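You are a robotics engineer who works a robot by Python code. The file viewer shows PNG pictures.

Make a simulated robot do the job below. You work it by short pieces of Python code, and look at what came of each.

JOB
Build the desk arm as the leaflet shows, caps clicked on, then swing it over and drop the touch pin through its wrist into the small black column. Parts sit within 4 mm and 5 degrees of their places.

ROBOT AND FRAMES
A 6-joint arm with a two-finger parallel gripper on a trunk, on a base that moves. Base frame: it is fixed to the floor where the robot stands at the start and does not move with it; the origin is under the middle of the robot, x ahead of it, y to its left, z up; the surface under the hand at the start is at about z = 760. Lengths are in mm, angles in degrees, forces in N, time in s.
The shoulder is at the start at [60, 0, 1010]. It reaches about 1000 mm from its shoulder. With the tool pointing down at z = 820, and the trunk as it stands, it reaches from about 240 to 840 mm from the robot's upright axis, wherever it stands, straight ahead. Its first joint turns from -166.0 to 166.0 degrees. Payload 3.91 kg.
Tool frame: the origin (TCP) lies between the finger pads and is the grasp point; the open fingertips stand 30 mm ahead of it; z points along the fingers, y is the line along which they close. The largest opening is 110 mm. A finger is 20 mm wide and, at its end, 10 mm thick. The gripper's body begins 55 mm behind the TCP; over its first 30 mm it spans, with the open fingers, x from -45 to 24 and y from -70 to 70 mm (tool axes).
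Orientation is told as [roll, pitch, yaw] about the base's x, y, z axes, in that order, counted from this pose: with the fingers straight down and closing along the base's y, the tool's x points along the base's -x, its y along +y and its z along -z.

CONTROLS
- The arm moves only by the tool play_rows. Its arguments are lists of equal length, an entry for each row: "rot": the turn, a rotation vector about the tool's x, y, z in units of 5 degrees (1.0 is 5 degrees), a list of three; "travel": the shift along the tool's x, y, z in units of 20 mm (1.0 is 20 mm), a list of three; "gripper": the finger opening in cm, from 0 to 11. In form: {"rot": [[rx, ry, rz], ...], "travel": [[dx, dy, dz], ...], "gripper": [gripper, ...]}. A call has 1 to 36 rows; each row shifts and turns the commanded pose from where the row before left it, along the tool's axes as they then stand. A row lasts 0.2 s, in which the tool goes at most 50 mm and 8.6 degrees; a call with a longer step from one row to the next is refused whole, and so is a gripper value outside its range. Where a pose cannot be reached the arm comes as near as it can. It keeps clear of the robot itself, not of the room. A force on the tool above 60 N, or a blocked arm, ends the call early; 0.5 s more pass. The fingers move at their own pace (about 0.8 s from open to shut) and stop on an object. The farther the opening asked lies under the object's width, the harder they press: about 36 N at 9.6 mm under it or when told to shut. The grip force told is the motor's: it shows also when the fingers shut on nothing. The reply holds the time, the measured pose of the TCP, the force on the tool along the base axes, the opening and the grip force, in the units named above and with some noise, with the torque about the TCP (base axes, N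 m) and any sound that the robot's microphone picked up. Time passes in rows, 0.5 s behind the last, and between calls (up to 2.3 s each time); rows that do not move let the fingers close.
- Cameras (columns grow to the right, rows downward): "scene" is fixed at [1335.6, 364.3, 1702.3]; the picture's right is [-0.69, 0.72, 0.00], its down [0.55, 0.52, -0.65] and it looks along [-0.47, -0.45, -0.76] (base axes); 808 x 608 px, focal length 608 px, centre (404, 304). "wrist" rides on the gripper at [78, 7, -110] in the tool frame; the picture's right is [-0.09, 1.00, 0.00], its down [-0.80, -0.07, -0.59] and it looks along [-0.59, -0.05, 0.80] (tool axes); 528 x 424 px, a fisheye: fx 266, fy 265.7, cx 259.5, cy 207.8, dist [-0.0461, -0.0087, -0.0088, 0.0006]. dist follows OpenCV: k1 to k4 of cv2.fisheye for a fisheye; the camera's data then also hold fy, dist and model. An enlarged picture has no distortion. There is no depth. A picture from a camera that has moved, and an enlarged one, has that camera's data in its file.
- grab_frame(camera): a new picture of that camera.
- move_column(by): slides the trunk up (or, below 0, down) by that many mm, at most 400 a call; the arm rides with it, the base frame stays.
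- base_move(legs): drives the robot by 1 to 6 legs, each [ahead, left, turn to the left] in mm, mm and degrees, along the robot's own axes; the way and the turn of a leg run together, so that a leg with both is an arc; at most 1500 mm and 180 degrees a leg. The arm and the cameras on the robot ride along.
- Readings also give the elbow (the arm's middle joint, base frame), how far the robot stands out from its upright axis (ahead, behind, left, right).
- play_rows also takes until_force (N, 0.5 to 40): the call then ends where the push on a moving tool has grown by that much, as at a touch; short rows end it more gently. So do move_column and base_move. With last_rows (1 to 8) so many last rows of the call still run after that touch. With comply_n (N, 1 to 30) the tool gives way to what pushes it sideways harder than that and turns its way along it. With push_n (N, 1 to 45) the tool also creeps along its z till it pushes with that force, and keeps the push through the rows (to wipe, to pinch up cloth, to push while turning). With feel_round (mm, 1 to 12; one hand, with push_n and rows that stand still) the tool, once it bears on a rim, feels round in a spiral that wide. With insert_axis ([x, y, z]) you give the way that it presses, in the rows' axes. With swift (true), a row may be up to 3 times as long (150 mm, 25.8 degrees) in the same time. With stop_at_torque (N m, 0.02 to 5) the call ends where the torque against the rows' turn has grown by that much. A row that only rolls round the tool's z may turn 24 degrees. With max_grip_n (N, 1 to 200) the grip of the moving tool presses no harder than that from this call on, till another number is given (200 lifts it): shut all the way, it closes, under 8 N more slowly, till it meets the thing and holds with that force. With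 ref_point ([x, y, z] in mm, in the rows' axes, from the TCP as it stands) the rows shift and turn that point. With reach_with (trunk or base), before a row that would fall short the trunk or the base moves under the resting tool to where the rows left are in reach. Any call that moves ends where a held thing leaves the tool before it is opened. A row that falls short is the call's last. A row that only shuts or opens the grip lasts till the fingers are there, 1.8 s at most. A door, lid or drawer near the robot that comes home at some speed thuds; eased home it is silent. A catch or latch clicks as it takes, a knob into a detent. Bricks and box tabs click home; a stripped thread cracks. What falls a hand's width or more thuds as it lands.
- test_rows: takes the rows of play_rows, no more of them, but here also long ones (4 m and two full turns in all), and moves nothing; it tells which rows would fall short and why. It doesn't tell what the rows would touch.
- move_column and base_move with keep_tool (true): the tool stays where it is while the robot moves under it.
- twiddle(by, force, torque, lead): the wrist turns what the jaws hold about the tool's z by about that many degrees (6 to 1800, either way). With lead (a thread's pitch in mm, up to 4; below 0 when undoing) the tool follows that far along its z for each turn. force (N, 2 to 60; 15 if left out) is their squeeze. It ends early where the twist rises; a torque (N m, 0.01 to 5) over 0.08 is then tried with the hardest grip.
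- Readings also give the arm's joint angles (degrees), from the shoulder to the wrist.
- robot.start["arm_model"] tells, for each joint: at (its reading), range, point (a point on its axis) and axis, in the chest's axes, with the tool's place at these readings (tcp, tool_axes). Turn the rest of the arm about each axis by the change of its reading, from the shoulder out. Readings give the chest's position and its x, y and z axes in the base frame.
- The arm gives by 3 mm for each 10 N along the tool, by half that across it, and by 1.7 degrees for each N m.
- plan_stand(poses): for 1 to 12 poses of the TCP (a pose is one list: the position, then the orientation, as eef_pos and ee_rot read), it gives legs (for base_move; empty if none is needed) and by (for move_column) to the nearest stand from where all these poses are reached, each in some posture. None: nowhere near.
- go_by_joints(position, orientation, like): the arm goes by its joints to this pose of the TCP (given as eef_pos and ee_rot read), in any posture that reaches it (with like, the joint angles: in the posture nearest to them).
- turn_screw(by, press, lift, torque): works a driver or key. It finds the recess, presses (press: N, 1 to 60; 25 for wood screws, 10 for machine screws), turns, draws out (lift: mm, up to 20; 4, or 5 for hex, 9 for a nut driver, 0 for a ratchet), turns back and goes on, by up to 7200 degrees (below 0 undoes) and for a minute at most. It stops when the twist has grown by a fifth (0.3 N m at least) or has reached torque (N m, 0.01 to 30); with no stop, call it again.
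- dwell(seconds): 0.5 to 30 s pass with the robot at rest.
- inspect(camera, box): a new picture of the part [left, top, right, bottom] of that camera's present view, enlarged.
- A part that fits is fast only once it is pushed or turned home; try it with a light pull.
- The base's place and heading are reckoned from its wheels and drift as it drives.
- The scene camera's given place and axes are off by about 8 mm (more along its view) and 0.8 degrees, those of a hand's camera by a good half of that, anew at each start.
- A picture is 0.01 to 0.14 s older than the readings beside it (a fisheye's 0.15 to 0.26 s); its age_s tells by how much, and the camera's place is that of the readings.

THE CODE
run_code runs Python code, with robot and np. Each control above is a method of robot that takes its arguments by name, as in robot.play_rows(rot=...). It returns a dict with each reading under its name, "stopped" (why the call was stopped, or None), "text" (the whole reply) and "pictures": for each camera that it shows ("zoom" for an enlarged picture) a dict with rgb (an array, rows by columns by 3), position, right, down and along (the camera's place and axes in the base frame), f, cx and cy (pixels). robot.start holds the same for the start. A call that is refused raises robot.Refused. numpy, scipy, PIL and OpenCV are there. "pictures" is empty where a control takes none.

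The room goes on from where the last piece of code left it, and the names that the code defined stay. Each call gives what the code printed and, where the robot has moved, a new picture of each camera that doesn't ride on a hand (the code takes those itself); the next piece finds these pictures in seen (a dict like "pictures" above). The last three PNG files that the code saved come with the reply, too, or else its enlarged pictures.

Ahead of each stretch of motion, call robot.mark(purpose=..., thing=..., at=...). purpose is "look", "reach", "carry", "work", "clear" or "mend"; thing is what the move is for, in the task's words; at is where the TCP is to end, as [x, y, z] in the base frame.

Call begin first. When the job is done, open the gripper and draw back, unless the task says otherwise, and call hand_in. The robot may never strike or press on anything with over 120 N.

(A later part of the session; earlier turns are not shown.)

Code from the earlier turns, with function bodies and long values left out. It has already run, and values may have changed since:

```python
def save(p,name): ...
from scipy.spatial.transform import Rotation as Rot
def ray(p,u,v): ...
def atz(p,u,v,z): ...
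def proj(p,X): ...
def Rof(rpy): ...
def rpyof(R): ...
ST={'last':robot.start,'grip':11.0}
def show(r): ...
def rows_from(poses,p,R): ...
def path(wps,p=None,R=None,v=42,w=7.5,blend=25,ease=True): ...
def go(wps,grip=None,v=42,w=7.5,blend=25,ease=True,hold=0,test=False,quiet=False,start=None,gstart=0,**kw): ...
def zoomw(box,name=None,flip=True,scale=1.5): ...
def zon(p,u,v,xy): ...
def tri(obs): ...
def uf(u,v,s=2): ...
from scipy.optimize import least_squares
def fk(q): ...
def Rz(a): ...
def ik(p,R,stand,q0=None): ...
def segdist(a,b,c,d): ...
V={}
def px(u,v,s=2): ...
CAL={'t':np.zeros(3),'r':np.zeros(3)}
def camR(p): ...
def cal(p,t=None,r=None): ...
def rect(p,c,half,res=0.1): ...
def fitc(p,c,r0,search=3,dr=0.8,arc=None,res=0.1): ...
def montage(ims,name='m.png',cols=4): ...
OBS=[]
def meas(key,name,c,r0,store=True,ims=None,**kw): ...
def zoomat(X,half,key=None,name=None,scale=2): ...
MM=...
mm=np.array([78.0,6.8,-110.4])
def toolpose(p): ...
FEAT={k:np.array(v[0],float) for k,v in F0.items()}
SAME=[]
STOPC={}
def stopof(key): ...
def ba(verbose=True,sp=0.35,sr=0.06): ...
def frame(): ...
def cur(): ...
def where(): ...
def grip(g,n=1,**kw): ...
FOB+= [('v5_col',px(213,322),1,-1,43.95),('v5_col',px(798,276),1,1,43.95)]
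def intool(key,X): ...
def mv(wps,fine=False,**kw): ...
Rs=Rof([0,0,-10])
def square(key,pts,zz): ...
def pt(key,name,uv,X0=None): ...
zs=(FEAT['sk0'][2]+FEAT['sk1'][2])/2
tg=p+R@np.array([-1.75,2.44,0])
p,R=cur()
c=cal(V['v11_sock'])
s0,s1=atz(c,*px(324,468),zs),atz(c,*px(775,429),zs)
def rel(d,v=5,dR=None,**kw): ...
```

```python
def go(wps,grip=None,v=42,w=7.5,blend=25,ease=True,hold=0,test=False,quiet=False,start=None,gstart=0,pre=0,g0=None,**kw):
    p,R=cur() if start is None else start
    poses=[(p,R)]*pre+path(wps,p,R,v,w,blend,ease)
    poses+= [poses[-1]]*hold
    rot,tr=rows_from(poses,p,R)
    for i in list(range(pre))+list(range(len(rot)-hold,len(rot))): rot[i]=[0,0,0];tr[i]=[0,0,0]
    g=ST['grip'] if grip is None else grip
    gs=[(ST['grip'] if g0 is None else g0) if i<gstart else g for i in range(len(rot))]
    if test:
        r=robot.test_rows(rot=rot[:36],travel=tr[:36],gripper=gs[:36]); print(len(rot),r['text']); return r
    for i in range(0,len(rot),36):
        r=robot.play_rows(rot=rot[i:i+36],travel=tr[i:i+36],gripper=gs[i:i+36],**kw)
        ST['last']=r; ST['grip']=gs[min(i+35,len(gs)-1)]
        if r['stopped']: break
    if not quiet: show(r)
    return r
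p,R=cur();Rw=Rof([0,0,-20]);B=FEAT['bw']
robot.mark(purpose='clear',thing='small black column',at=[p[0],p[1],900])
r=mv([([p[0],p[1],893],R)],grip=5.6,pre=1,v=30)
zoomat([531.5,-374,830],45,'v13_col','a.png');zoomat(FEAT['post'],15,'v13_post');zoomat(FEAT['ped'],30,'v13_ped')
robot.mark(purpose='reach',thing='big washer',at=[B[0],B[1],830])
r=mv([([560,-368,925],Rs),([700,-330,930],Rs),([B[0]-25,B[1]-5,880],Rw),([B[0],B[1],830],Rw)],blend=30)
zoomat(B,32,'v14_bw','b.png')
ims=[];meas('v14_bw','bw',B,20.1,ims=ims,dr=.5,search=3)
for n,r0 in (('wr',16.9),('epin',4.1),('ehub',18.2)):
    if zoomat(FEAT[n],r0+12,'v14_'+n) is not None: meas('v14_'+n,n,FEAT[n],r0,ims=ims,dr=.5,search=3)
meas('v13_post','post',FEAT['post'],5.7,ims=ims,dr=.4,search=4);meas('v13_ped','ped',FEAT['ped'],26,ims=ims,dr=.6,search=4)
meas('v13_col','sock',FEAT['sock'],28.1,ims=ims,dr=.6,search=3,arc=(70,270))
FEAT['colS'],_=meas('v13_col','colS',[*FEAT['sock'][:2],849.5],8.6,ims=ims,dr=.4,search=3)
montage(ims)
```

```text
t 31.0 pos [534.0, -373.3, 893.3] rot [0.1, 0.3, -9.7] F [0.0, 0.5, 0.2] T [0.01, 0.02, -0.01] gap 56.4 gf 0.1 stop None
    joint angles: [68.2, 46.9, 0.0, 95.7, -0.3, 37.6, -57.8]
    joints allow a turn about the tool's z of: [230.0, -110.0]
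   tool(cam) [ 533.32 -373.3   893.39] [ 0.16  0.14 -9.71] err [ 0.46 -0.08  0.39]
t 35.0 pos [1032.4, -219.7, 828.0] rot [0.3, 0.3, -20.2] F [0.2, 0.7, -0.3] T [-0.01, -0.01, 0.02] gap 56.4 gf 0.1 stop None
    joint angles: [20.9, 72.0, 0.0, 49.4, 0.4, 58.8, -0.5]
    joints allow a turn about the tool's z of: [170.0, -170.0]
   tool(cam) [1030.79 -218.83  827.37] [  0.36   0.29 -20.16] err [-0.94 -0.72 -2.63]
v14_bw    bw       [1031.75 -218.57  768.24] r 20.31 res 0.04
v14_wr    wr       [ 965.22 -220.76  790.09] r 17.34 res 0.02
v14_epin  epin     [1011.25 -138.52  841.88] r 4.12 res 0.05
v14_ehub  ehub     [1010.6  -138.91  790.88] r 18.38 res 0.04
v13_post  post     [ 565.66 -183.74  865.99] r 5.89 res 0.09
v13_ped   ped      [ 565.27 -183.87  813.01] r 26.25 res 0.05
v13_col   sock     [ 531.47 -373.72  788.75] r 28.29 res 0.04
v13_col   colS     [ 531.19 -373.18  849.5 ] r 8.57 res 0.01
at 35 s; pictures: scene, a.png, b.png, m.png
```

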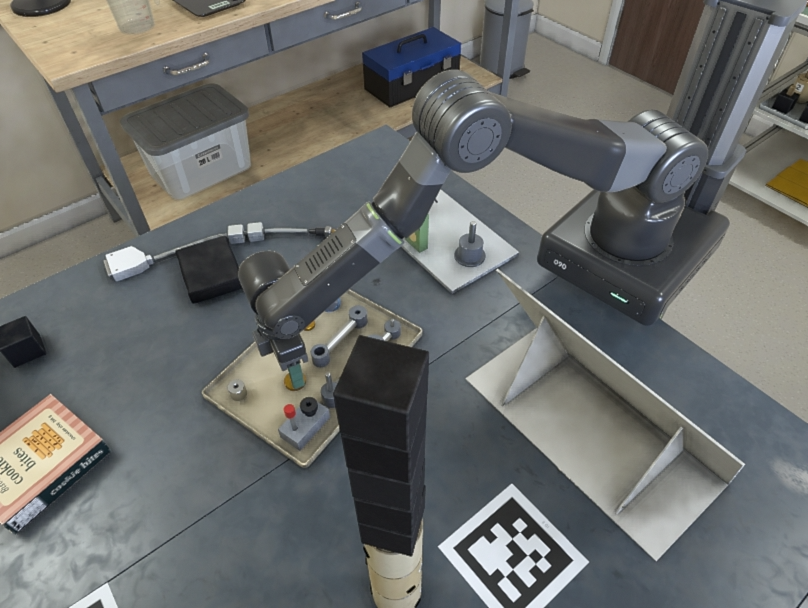

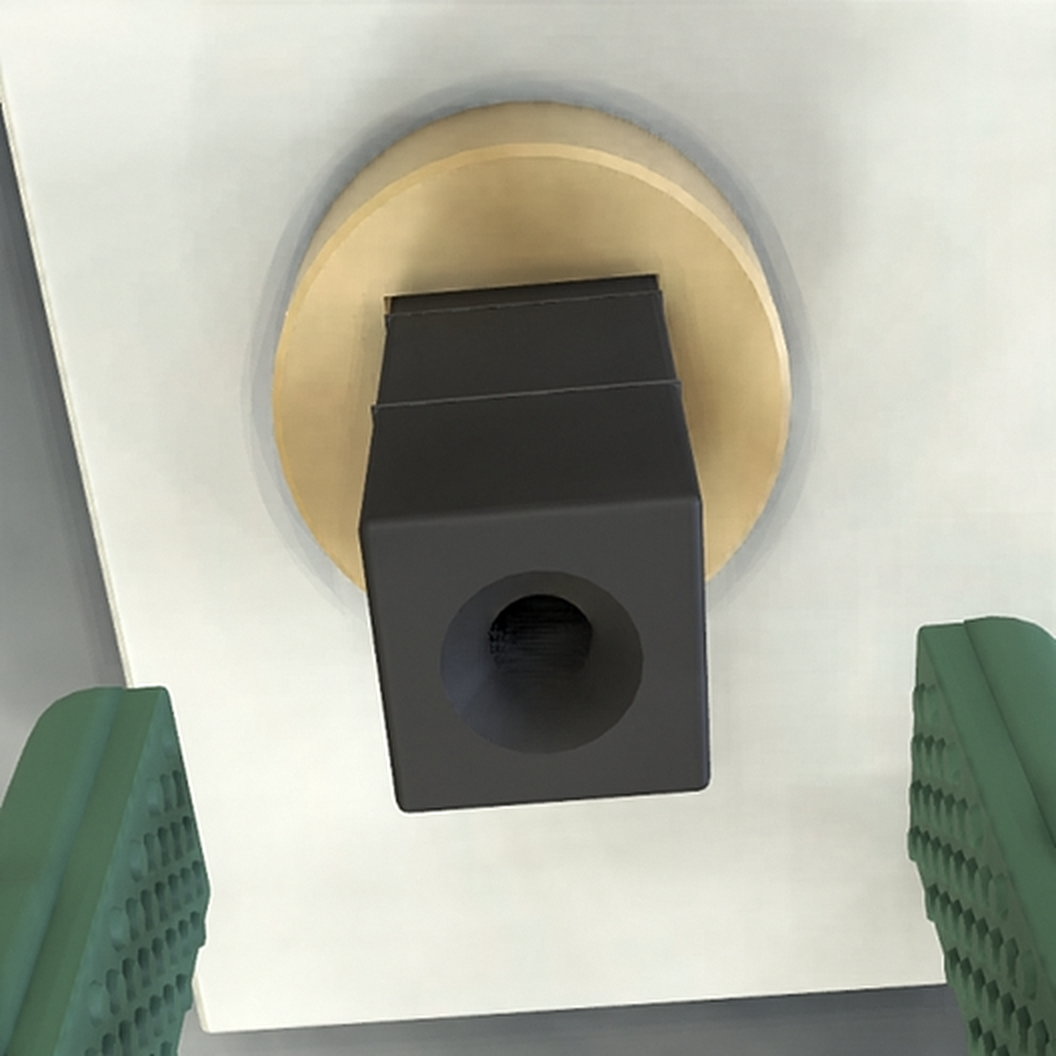

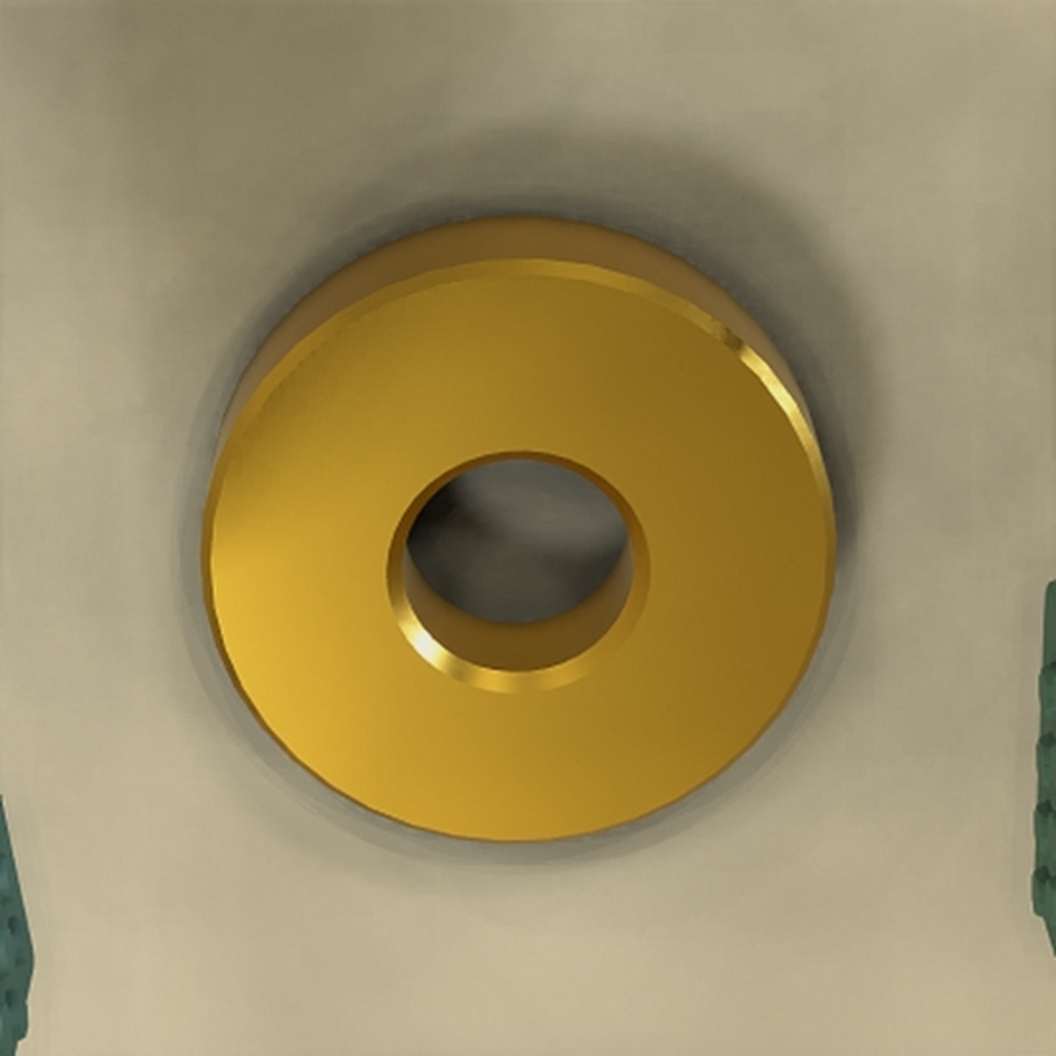

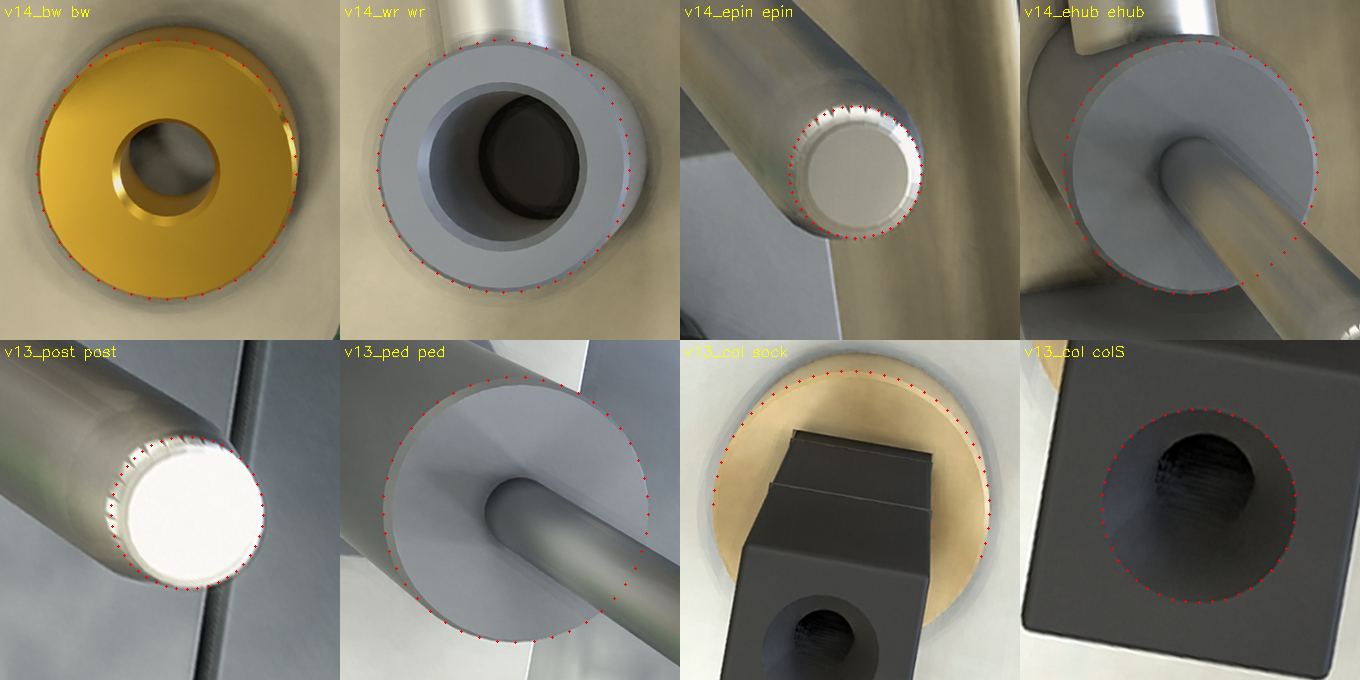

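```python
RAD=dict(bw=20,wr=17,sw=15,wt=15,hub=22,ehub=18,fe=18,ped=26,sock=28)
def ba(verbose=True,sp=0.6,sr=0.08,only=None):
    cnt={}
    for o in OBS: cnt.setdefault(o[1],set()).add(stopof(o[0]))
    names=[n for n in cnt if len(cnt[n])>=2]
    obs=[o for o in OBS if o[1] in names]
    stops=sorted({stopof(o[0]) for o in obs})
    x0=np.r_[CAL['t'],CAL['r'],9.5,30,0.4,np.concatenate([FEAT[n] for n in names]),np.zeros(6*len(stops)),0.]
    ni=np.array([names.index(o[1]) for o in obs]);si=np.array([stops.index(stopof(o[0])) for o in obs])
    Rc_=np.array([camR(V[o[0]]) for o in obs]);Pc=np.array([V[o[0]]['position'] for o in obs])
    D=np.array([[(o[2]-V[o[0]]['cx'])/V[o[0]]['f'],(o[3]-V[o[0]]['cy'])/V[o[0]]['f'],1] for o in obs]);D/=np.linalg.norm(D,axis=1)[:,None]
    ar=np.array([o[4] for o in obs]);rn=np.array([RAD.get(o[1],0) for o in obs]);hr=(rn>0)&(ar>0)
    nf=len(names)
    def f(x):
        t,r,fp=x[:3],x[3:6],x[6:9];F=x[9:9+3*nf].reshape(-1,3);S=x[9+3*nf:-1].reshape(-1,6)
        dR=Rot.from_rotvec(r,degrees=True).as_matrix();SR=Rot.from_rotvec(S[:,3:],degrees=True).as_matrix()[si]
        o=Pc+Rc_@t+S[si,:3];d=np.einsum('nij,nj->ni',SR@Rc_@dR,D)
        res=list((np.cross(F[ni]-o,d)/0.18).ravel())
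        for key,(u,v),sx,sy,g in FOB:
            p=V[key];o2=mm+MM@t;d=MM@dR@np.array([(u-p['cx'])/p['f'],(v-p['cy'])/p['f'],1]);d/=np.linalg.norm(d)
            res+=list(np.cross(np.array([sx*fp[0],sy*(g/2+fp[2]),fp[1]])-o2,d)/(0.15 if p['f']>1200 else 0.35))
        res+=list(((ar*np.linalg.norm(F[ni]-o,axis=1)-rn-x[-1])/0.12)[hr])+[x[-1]/0.08]
        for a,b in SAME:
            if a in names and b in names: res+=list((F[names.index(a)]-F[names.index(b)])[:2]/0.3)
        res+=list(t/4)+list(r/0.45)+[(fp[0]-9.7)/0.7,(fp[1]-29.7)/0.7,(fp[2]-0.4)/0.5]
        return np.r_[res,(S[:,:3]/sp).ravel(),(S[:,3:]/sr).ravel()]
    sol=least_squares(f,x0,loss='soft_l1',f_scale=2);x=sol.x
    sd=np.sqrt(np.diag(np.linalg.inv(sol.jac.T@sol.jac)))
    CAL['t'],CAL['r']=x[:3],x[3:6];F=dict(zip(names,x[9:9+3*nf].reshape(-1,3)));S=dict(zip(stops,x[9+3*nf:-1].reshape(-1,6)));FEAT.update(F);STOPC.update(S)
    print('cam dt(tool)',MM@x[:3],'dr',x[3:6],'sd',sd[:6],'finger',x[6:9],'rb %.2f'%x[-1],'cost',round(sol.cost,1))
    for i,n in enumerate(names):
        if only is not None and n not in only: continue
        rs=[o[4]*np.linalg.norm(F[n]-cal(V[o[0]])['position']-S[stopof(o[0])][:3]) for o in obs if o[1]==n]
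        es=[np.linalg.norm(sol.fun[3*j:3*j+3])*0.18 for j,o in enumerate(obs) if o[1]==n]
        print('  %-6s'%n,F[n],'sd',sd[9+3*i:12+3*i],'r',np.array(rs),'err',np.array(es))
    for s in sorted(stops,key=lambda s:int(''.join(ch for ch in s if ch.isdigit())))[(0 if only is None else -3):]: print('  ',s,S[s])
ba()
# lower edge of the washer -> tray floor
ims=[]
for zz in (759,761,763): meas('v14_bw','bwb',[*FEAT['bw'][:2],zz],20,store=False,ims=ims,dr=0,search=2,arc=(105,215))
```

```text
cam dt(tool) [ 1.67 -2.57  0.16] dr [ 0.21 -0.21 -0.11] sd [0.51 0.62 2.09 0.15 0.18 0.14] finger [ 9.8  29.69  0.76] rb 0.02 cost 30.1
  bw     [1031.26 -218.07  769.75] sd [1.08 0.59 2.11] r [20.07 20.06 19.94 20.   20.07] err [0.05 0.05 0.18 0.1  0.07]
  wr     [ 965.48 -219.96  791.52] sd [1.03 0.53 2.06] r [17.12 16.72 16.71 17.06 17.1 ] err [0.06 0.31 0.05 0.13 0.13]
  sw     [ 926.23 -303.87  770.9 ] sd [1.   0.62 2.09] r [15.11 15.03 15.02] err [0.04 0.06 0.02]
  wt     [1118.98 -273.97  786.09] sd [1.35 0.73 2.32] r [14.96 14.96 15.03] err [0.03 0.12 0.11]
  epin   [1010.47 -139.46  843.44] sd [1.15 0.59 2.1 ] r [4.1  4.01 4.1  4.03] err [0.14 0.16 0.02 0.02]
  hub    [ 885.53 -156.86  793.89] sd [1.09 0.65 2.12] r [21.7  22.24 22.12] err [0.24 0.11 0.14]
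  ehub   [1010.23 -139.62  792.99] sd [1.15 0.6  2.18] r [18.09 18.12 18.1  18.07] err [0.12 0.1  0.08 0.1 ]
  col    [1044.12 -281.68  840.38] sd [1.34 0.7  2.57] r [8.6  8.58] err [0. 0.]
  fe     [ 850.95 -235.89  792.79] sd [1.03 0.64 2.3 ] r [17.68 18.1 ] err [0.14 0.14]
  sock   [ 531.14 -373.66  790.41] sd [1.1  0.55 2.03] r [28.04 28.03 28.03] err [0.02 0.03 0.03]
  post   [ 564.88 -185.69  867.3 ] sd [1.31 0.75 2.13] r [5.79 5.62 5.83] err [0.11 0.05 0.02]
  ped    [ 564.7  -185.63  814.67] sd [1.31 0.73 2.21] r [26.08 25.99 26.01] err [0.06 0.04 0.05]
  sk0    [ 514.62 -385.18  791.27] sd [1.1  0.56 2.18] r [0. 0.] err [0.04 0.04]
  sk1    [ 519.65 -356.96  791.13] sd [1.11 0.55 2.18] r [0. 0.] err [0.01 0.01]
   v3 [ 0.09 -0.53  0.23 -0.01 -0.03 -0.04]
   v4 [-0.47 -0.05  0.02 -0.04 -0.01  0.15]
   v5 [-0.1  -0.    0.82  0.02  0.01 -0.02]
   v6 [ 0.07  0.38 -0.37  0.02  0.05  0.  ]
   v9 [-0.61  0.28  0.35  0.03  0.03  0.02]
   v10 [ 0.28 -0.13  0.05  0.   -0.01 -0.01]
   v13 [ 0.29 -0.15 -0.4  -0.02 -0.01 -0.02]
   v14 [ 0.4   0.17 -0.64  0.01 -0.02 -0.04]
v14_bw    bwb      [1031.8  -218.66  759.  ] r 20.00 res 0.05
v14_bw    bwb      [1031.21 -218.42  761.  ] r 20.00 res 0.04
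v14_bw    bwb      [1030.6  -218.14  763.  ] r 20.00 res 0.05
at 35 s; pictures: none, as the robot has not moved
```

```python
B=FEAT['bw']
robot.mark(purpose='reach',thing='big washer',at=[B[0],B[1],793.5])
r=mv([([B[0],B[1],794],Rw)],fine=True,v=16,grip=5.0)
r=grip(0,n=2);where()
zoomat(B,32,'v15_bw','a.png')
def held(key,name,X0,r0,**kw):
    """a held round part: centre in the tool frame, depth from its known radius"""
    X0=np.array(X0,float);ims=[];p=cal(V[key])
    X,r,rms,im=fitc(p,X0,r0,dr=kw.pop('dr',0.5),search=kw.pop('search',3),**kw)
    Xs=p['position']+(X-p['position'])*r0/r
    print(key,name,'at given z',X,'r %.2f'%r,'res %.2f'%rms,'| by radius',Xs,'tool',intool(key,Xs),'| tool at given z',intool(key,X))
    IMS.append(im);return Xs,X
IMS=[];held('v15_bw','bw',B,20.03);montage(IMS)
```

```text
t 36.2 pos [1031.7, -217.4, 795.7] rot [0.2, 0.1, -20.2] F [-1.1, 0.6, 0.3] T [0.0, 0.01, 0.01] gap 50.5 gf 0.0 stop None
    joint angles: [20.8, 74.9, 0.0, 49.1, 0.2, 56.0, -0.4]
    joints allow a turn about the tool's z of: [170.0, -170.0]
   tool(cam) [1030.49 -218.27  795.82] [  0.15  -0.03 -20.05] err [-0.77 -0.2   1.82]
t 37.2 pos [1032.2, -217.0, 795.4] rot [-0.4, 0.2, -19.9] F [0.3, 0.7, -0.2] T [-0.06, -0.02, 0.0] gap 39.0 gf 35.7 stop None
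    mean force: [-0.18, -0.04, 0.12]
    joint angles: [20.7, 75.0, 0.0, 49.1, -0.3, 55.8, -0.2]
    joints allow a turn about the tool's z of: [170.0, -170.0]
   tool(cam) [1030.12 -217.63  795.15] [ -0.25  -0.01 -19.83]
v15_bw bw at given z [1031.42 -218.24  769.75] r 20.13 res 0.05 | by radius [1031.04 -218.08  770.43] tool [-1.02 -0.   24.71] | tool at given z [-1.42 -0.02 25.4 ]
at 37 s; pictures: scene, a.png, m.png
```

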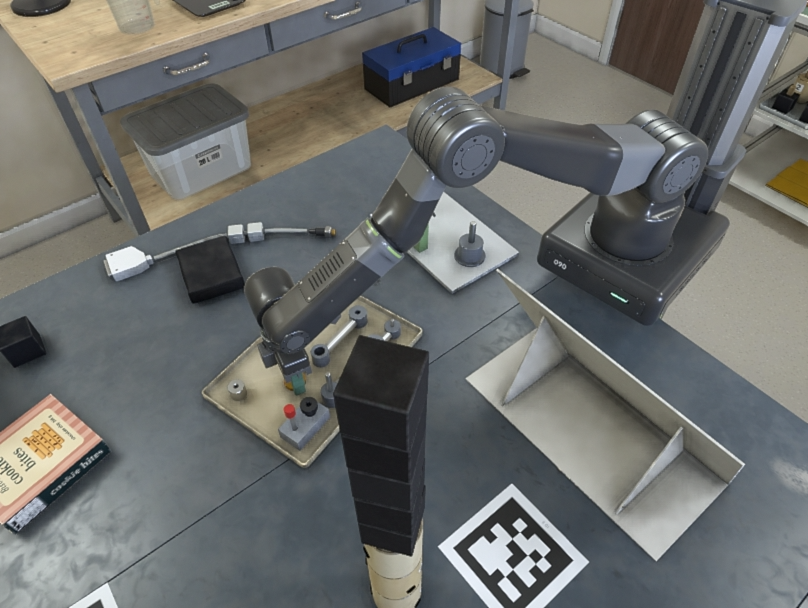

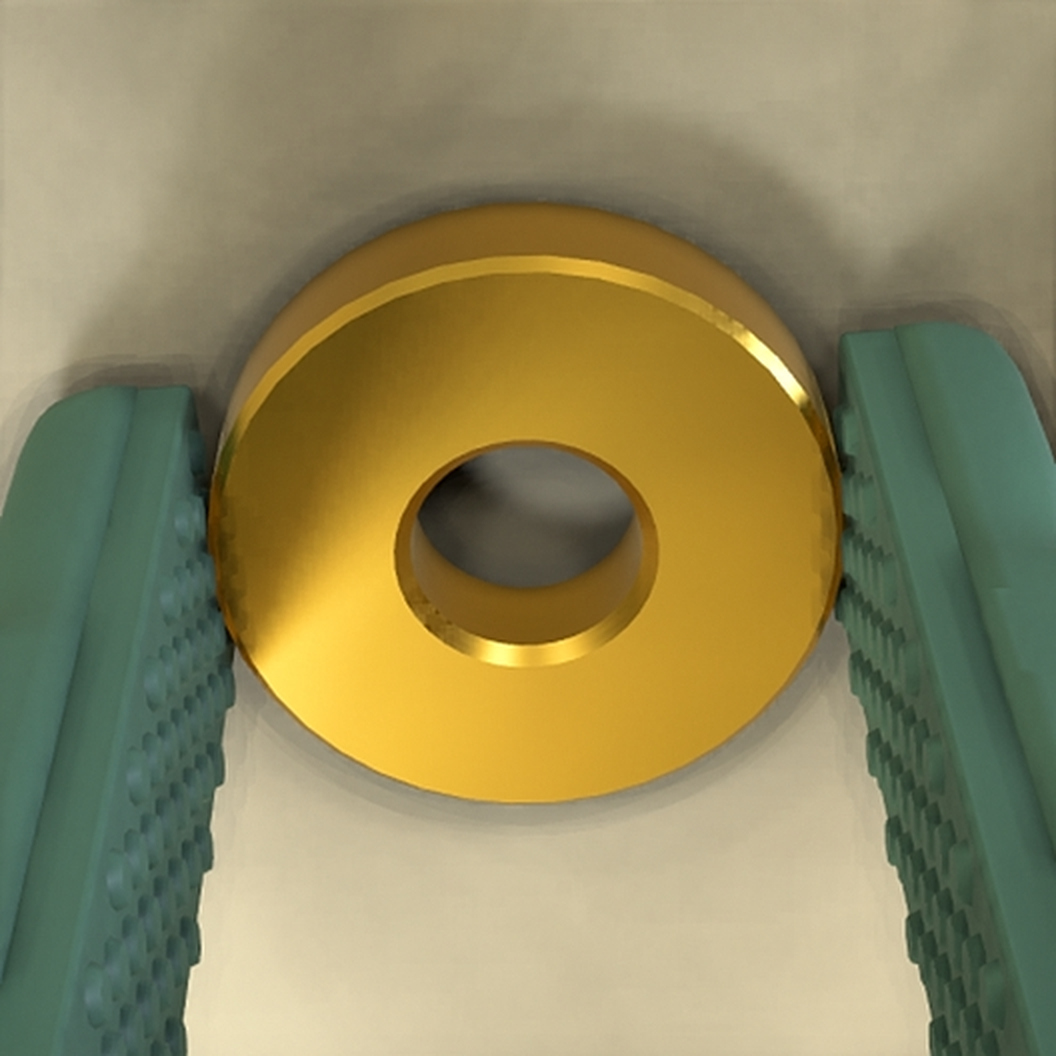

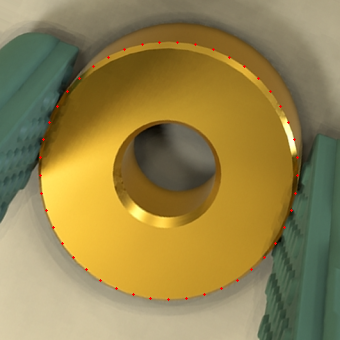

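```python
p,R=cur();PO=FEAT['post'].copy()
hb=np.array([-1.0,0,24.7])
tg=np.array([PO[0],PO[1],910])-Rw@np.array([hb[0],hb[1],0])
robot.mark(purpose='carry',thing='big washer',at=[tg[0],tg[1],848])
r=mv([([p[0],p[1],840],Rw),([950,-212,925],Rw),([620,-190,935],Rw),([tg[0],tg[1],930],Rw),(tg,Rw)],v=36,blend=28)
p,R=cur()
zoomat([PO[0],PO[1],865],36,'v16_post','a.png')
IMS=[];Xs,_=held('v16_post','bw',p+R@hb,20.03);montage(IMS)
```

```text
t 42.0 pos [563.7, -185.8, 912.0] rot [-0.1, 0.3, -19.8] F [-0.5, -0.4, -2.0] T [0.01, 0.02, 0.01] gap 39.0 gf 35.8 stop None
    joint angles: [48.9, 34.3, 0.0, 123.4, -0.4, 22.6, -28.3]
    joints allow a turn about the tool's z of: [200.0, -140.0]
   tool(cam) [ 565.68 -183.87  911.55] [  0.03   0.11 -19.87] err [1.74 1.47 1.55]
v16_post bw at given z [ 566.51 -184.35  886.85] r 20.00 res 0.09 | by radius [ 566.62 -184.39  886.66] tool [-1.11 -0.18 24.89] | tool at given z [-0.99 -0.18 24.7 ]
at 42 s; pictures: scene, a.png, m.png
```

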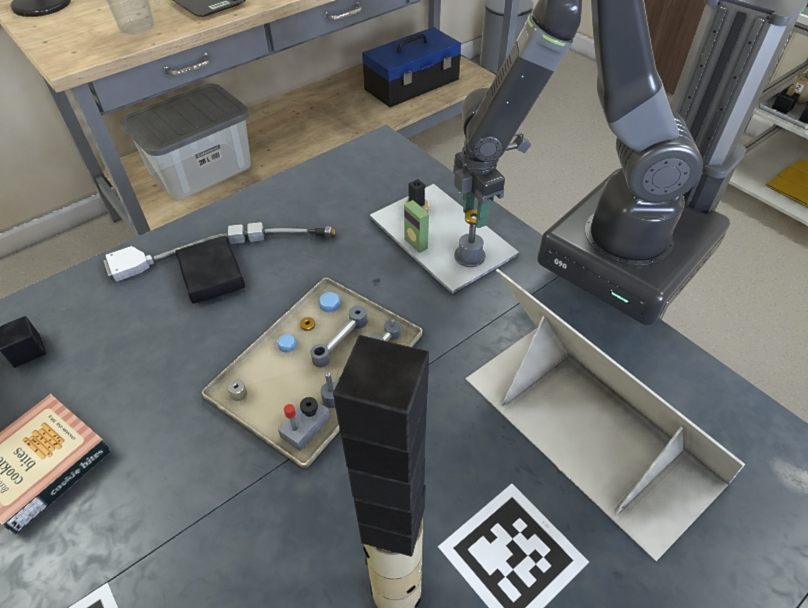

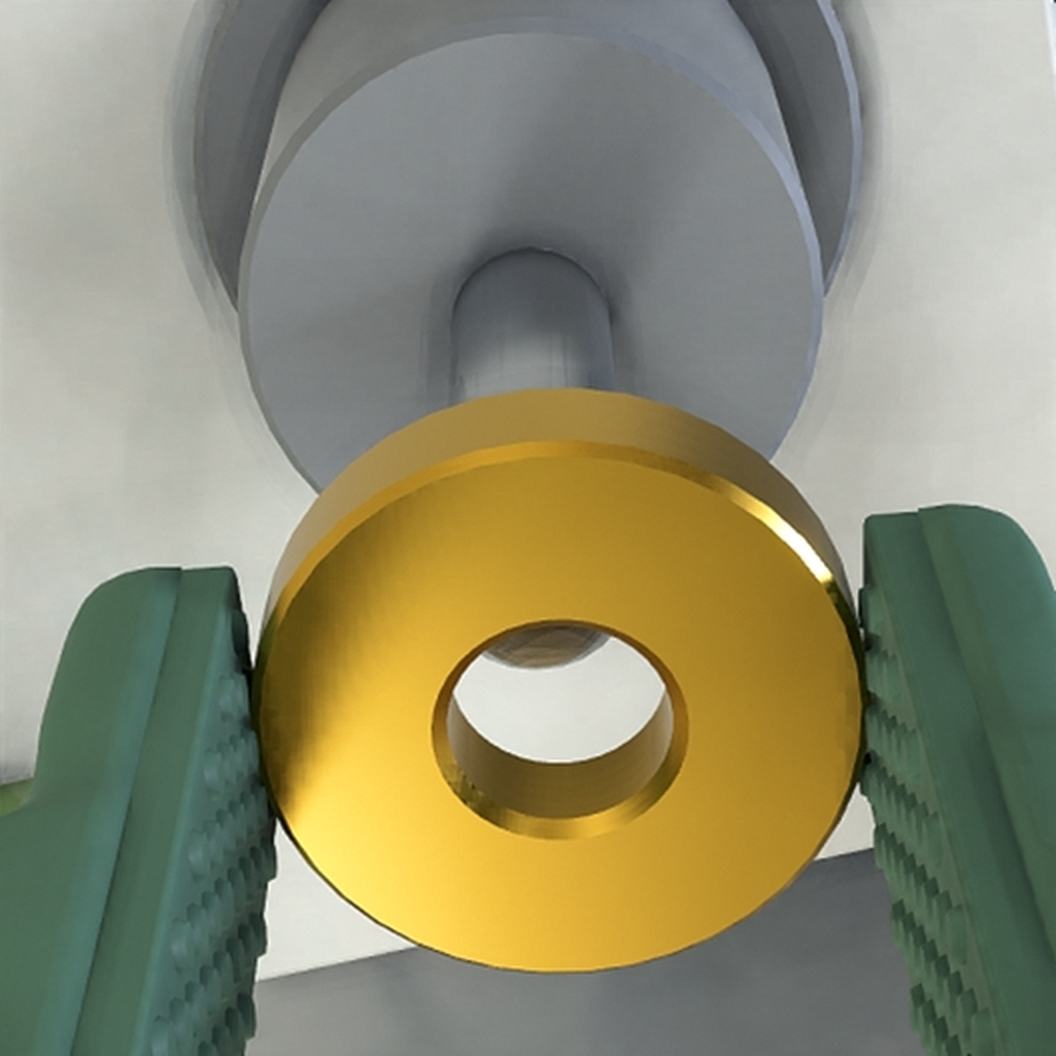

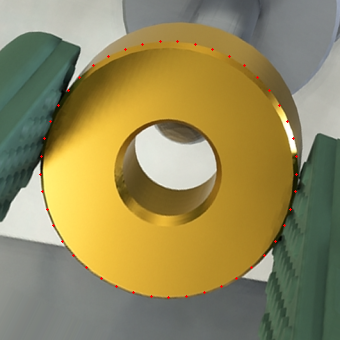

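```python
ims=[];Xp,_=meas('v16_post','ped',FEAT['ped'],26,ims=ims,dr=.4,search=3,arc=(35,285))
meas('v16_post','pfoot',[*Xp[:2],815.7],6.9,store=False,ims=ims,dr=.6,search=2,arc=(85,235))
montage(ims)
print('offset post - washer',Xp[:2]-Xs[:2])
```

```text
v16_post  ped      [ 566.5  -186.08  814.67] r 26.19 res 0.04
v16_post  pfoot    [ 566.6 -186.2  815.7] r 7.03 res 0.04
offset post - washer [-0.12 -1.69]
at 42 s; pictures: m.png
```

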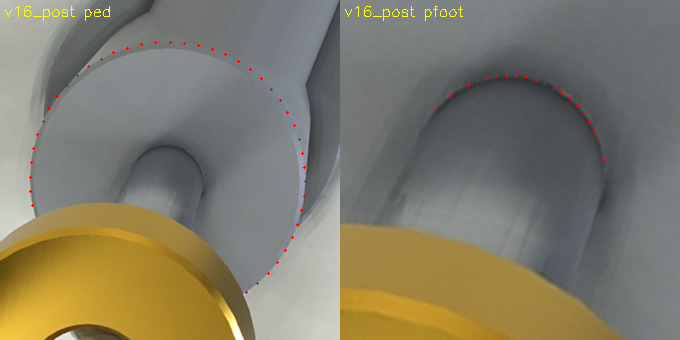

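```python
p,R=cur();d=np.array([-0.5,-1.55,0])
r=mv([(p+d+[0,0,-4],R),(p+d+[0,0,-65],R)],fine=True,v=5,blend=2,until_force=8)
p,R=cur();zoomat(p+[0,0,-25],36,'v17_post','a.png')
```

```text
t 45.5 pos [565.2, -185.5, 850.0] rot [0.0, 0.3, -19.8] F [0.9, 2.1, 0.5] T [0.05, -0.04, -0.01] gap 39.0 gf 36.0 stop stopped in row 15: the force on the tool changed by as much as was asked; the commanded pose now lies on the row's line, as far along as the tool got
    joint angles: [49.3, 46.4, 0.0, 123.2, -0.5, 10.6, -28.6]
    joints allow a turn about the tool's z of: [200.0, -140.0]
    stopped in row 15: the force on the tool changed by as much as was asked; the commanded pose now lies on the row's line, as far along as the tool got
   tool(cam) [ 564.29 -185.81  850.21] [  0.12   0.13 -19.87] err [-0.88 -0.39  3.66]
at 46 s; pictures: scene, a.png
```

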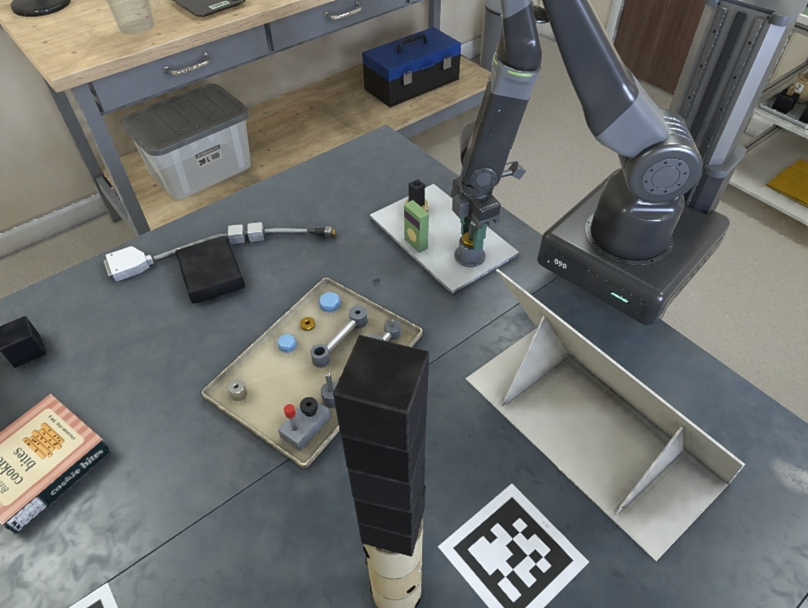

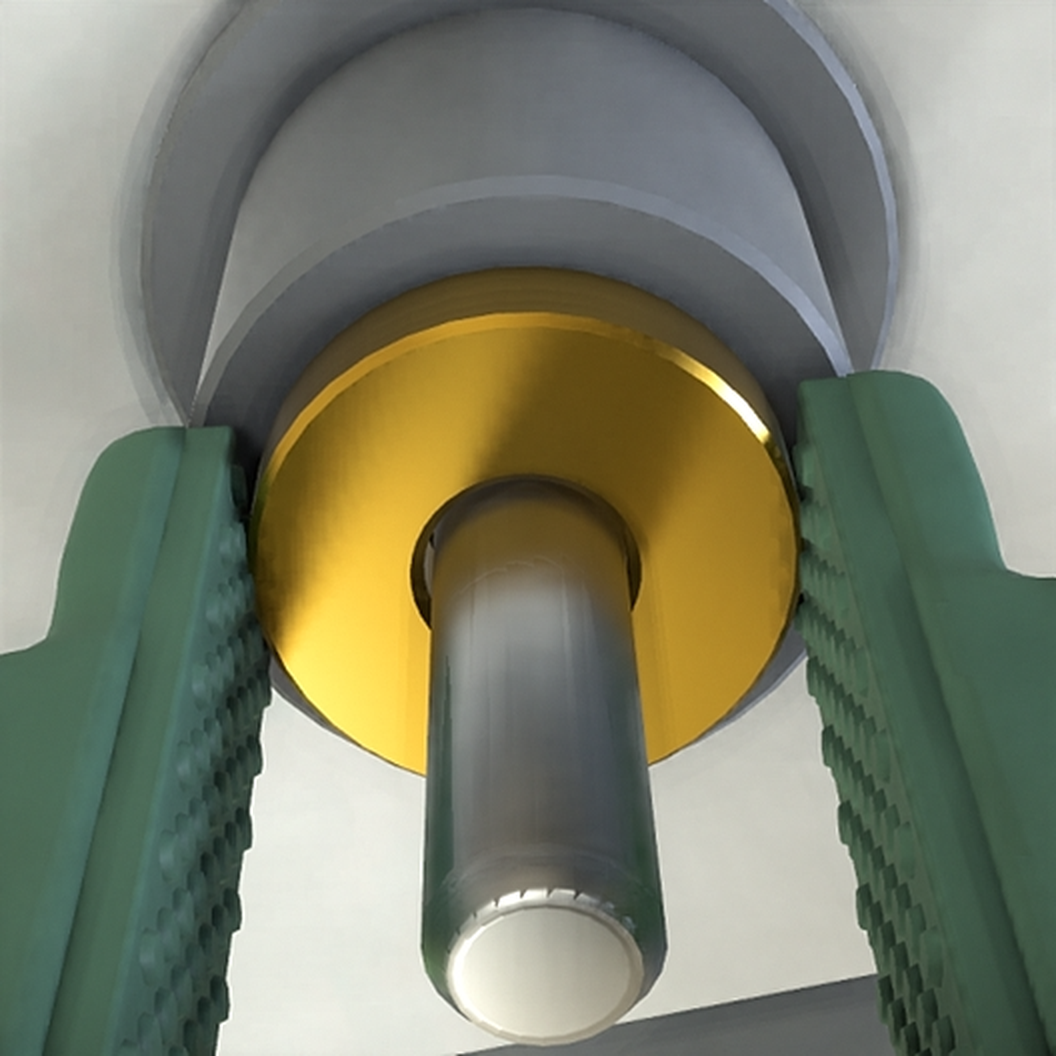

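```python
IMS=[];p,R=cur();held('v17_post','bw',p+R@hb,20.03)
meas('v17_post','post',[*FEAT['post'][:2],867.5],5.7,store=False,ims=IMS,dr=.5,search=3)
Hb=FEAT['hub'];d=FEAT['ehub']-Hb;ya=np.degrees(np.arctan2(d[1],d[0]));print(ya,np.linalg.norm(d[:2]))
Ra=Rof([0,0,ya])
robot.mark(purpose='clear',thing='big washer',at=[p[0],p[1],910])
r=mv([([p[0],p[1],908],R)],grip=6.0,pre=1,v=32)
zoomat([PO[0],PO[1],845],40,'v18_post','a.png')
robot.mark(purpose='reach',thing='upper arm',at=[Hb[0],Hb[1],850])
r=mv([([p[0]+25,p[1],925],R),([Hb[0]-40,Hb[1]-3,900],Ra),([Hb[0],Hb[1],850],Ra)],blend=30)
zoomat(Hb,34,'v19_hub','b.png');zoomat([826,-165,790],30,'v19_stub');zoomat(FEAT['fe'],30,'v19_fe');zoomat([863,-309,775],32,'v19_bcap');zoomat(FEAT['sw'],28,'v19_sw')
ims=IMS
meas('v19_hub','hub',Hb,22,ims=ims,dr=.4,search=3);meas('v19_fe','fe',FEAT['fe'],18,ims=ims,dr=.4,search=3);meas('v19_sw','sw',FEAT['sw'],15,ims=ims,dr=.4,search=3)
FEAT['shub']=np.array([826,-165,788.]);FEAT['stub']=np.array([826,-165,806.])
meas('v19_stub','shub',FEAT['shub'],16.5,ims=ims,dr=1.5,search=4);meas('v19_stub','stub',FEAT['stub'],3.1,ims=ims,dr=.4,search=4)
meas('v3_b','shub',FEAT['shub'],16.5,ims=ims,dr=1.5,search=4,arc=(-120,120));meas('v3_b','stub',FEAT['stub'],3.1,ims=ims,dr=.4,search=4)
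meas('v18_post','post',FEAT['post'],5.7,ims=ims,dr=.4,search=3);FEAT['bwS']=np.array([*PO[:2],825.5]);meas('v18_post','bwS',FEAT['bwS'],20,ims=ims,dr=.4,search=3)
meas('v18_post','ped',FEAT['ped'],26,ims=ims,dr=.4,search=3,arc=(50,270))
montage(ims)
```

```text
v17_post bw at given z [ 565.29 -186.21  825.51] r 20.15 res 0.07 | by radius [ 564.85 -186.03  826.3 ] tool [-0.66 -0.07 23.91] | tool at given z [-1.13 -0.1  24.7 ]
v17_post  post     [ 567.12 -186.51  867.5 ] r 5.66 res 0.04
7.874597024346526 125.8820002209939
t 47.4 pos [563.6, -186.6, 908.5] rot [0.0, 0.3, -19.8] F [0.4, 0.5, 0.1] T [0.01, 0.0, 0.01] gap 60.1 gf 0.1 stop None
    joint angles: [49.5, 35.0, 0.0, 123.2, -0.2, 22.1, -29.1]
    joints allow a turn about the tool's z of: [200.0, -140.0]
   tool(cam) [ 563.14 -185.7   907.12] [  0.17   0.26 -19.93] err [-1.15  0.1  -0.88]
t 50.4 pos [887.8, -159.1, 848.2] rot [0.1, 0.1, 7.9] F [0.0, 0.0, -0.3] T [-0.01, -0.02, -0.01] gap 60.1 gf 0.0 stop None
    joint angles: [20.1, 56.3, 0.0, 84.7, 0.0, 39.0, -27.7]
    joints allow a turn about the tool's z of: [200.0, -140.0]
   tool(cam) [ 887.33 -158.23  848.23] [ 0.08 -0.03  7.91] err [ 1.8  -1.37 -1.77]
v19_hub   hub      [ 885.04 -157.42  793.89] r 22.13 res 0.04
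v19_fe    fe       [ 850.21 -236.58  792.79] r 18.07 res 0.01
v19_sw    sw       [ 926.5  -305.23  770.9 ] r 14.48 res 0.00
v19_stub  shub     [ 824.82 -165.92  788.  ] r 15.93 res 0.04
v19_stub  stub     [ 825.02 -165.79  806.  ] r 3.13 res 0.04
v3_b      shub     [ 825.96 -165.21  788.  ] r 15.96 res 0.05
v3_b      stub     [ 825.97 -164.98  806.  ] r 3.13 res 0.04
v18_post  post     [ 565.48 -184.5   867.3 ] r 5.80 res 0.10
v18_post  bwS      [ 564.01 -184.55  825.5 ] r 19.73 res 0.09
v18_post  ped      [ 565.05 -184.79  814.67] r 26.13 res 0.05
at 50 s; pictures: scene, a.png, b.png, m.png
```

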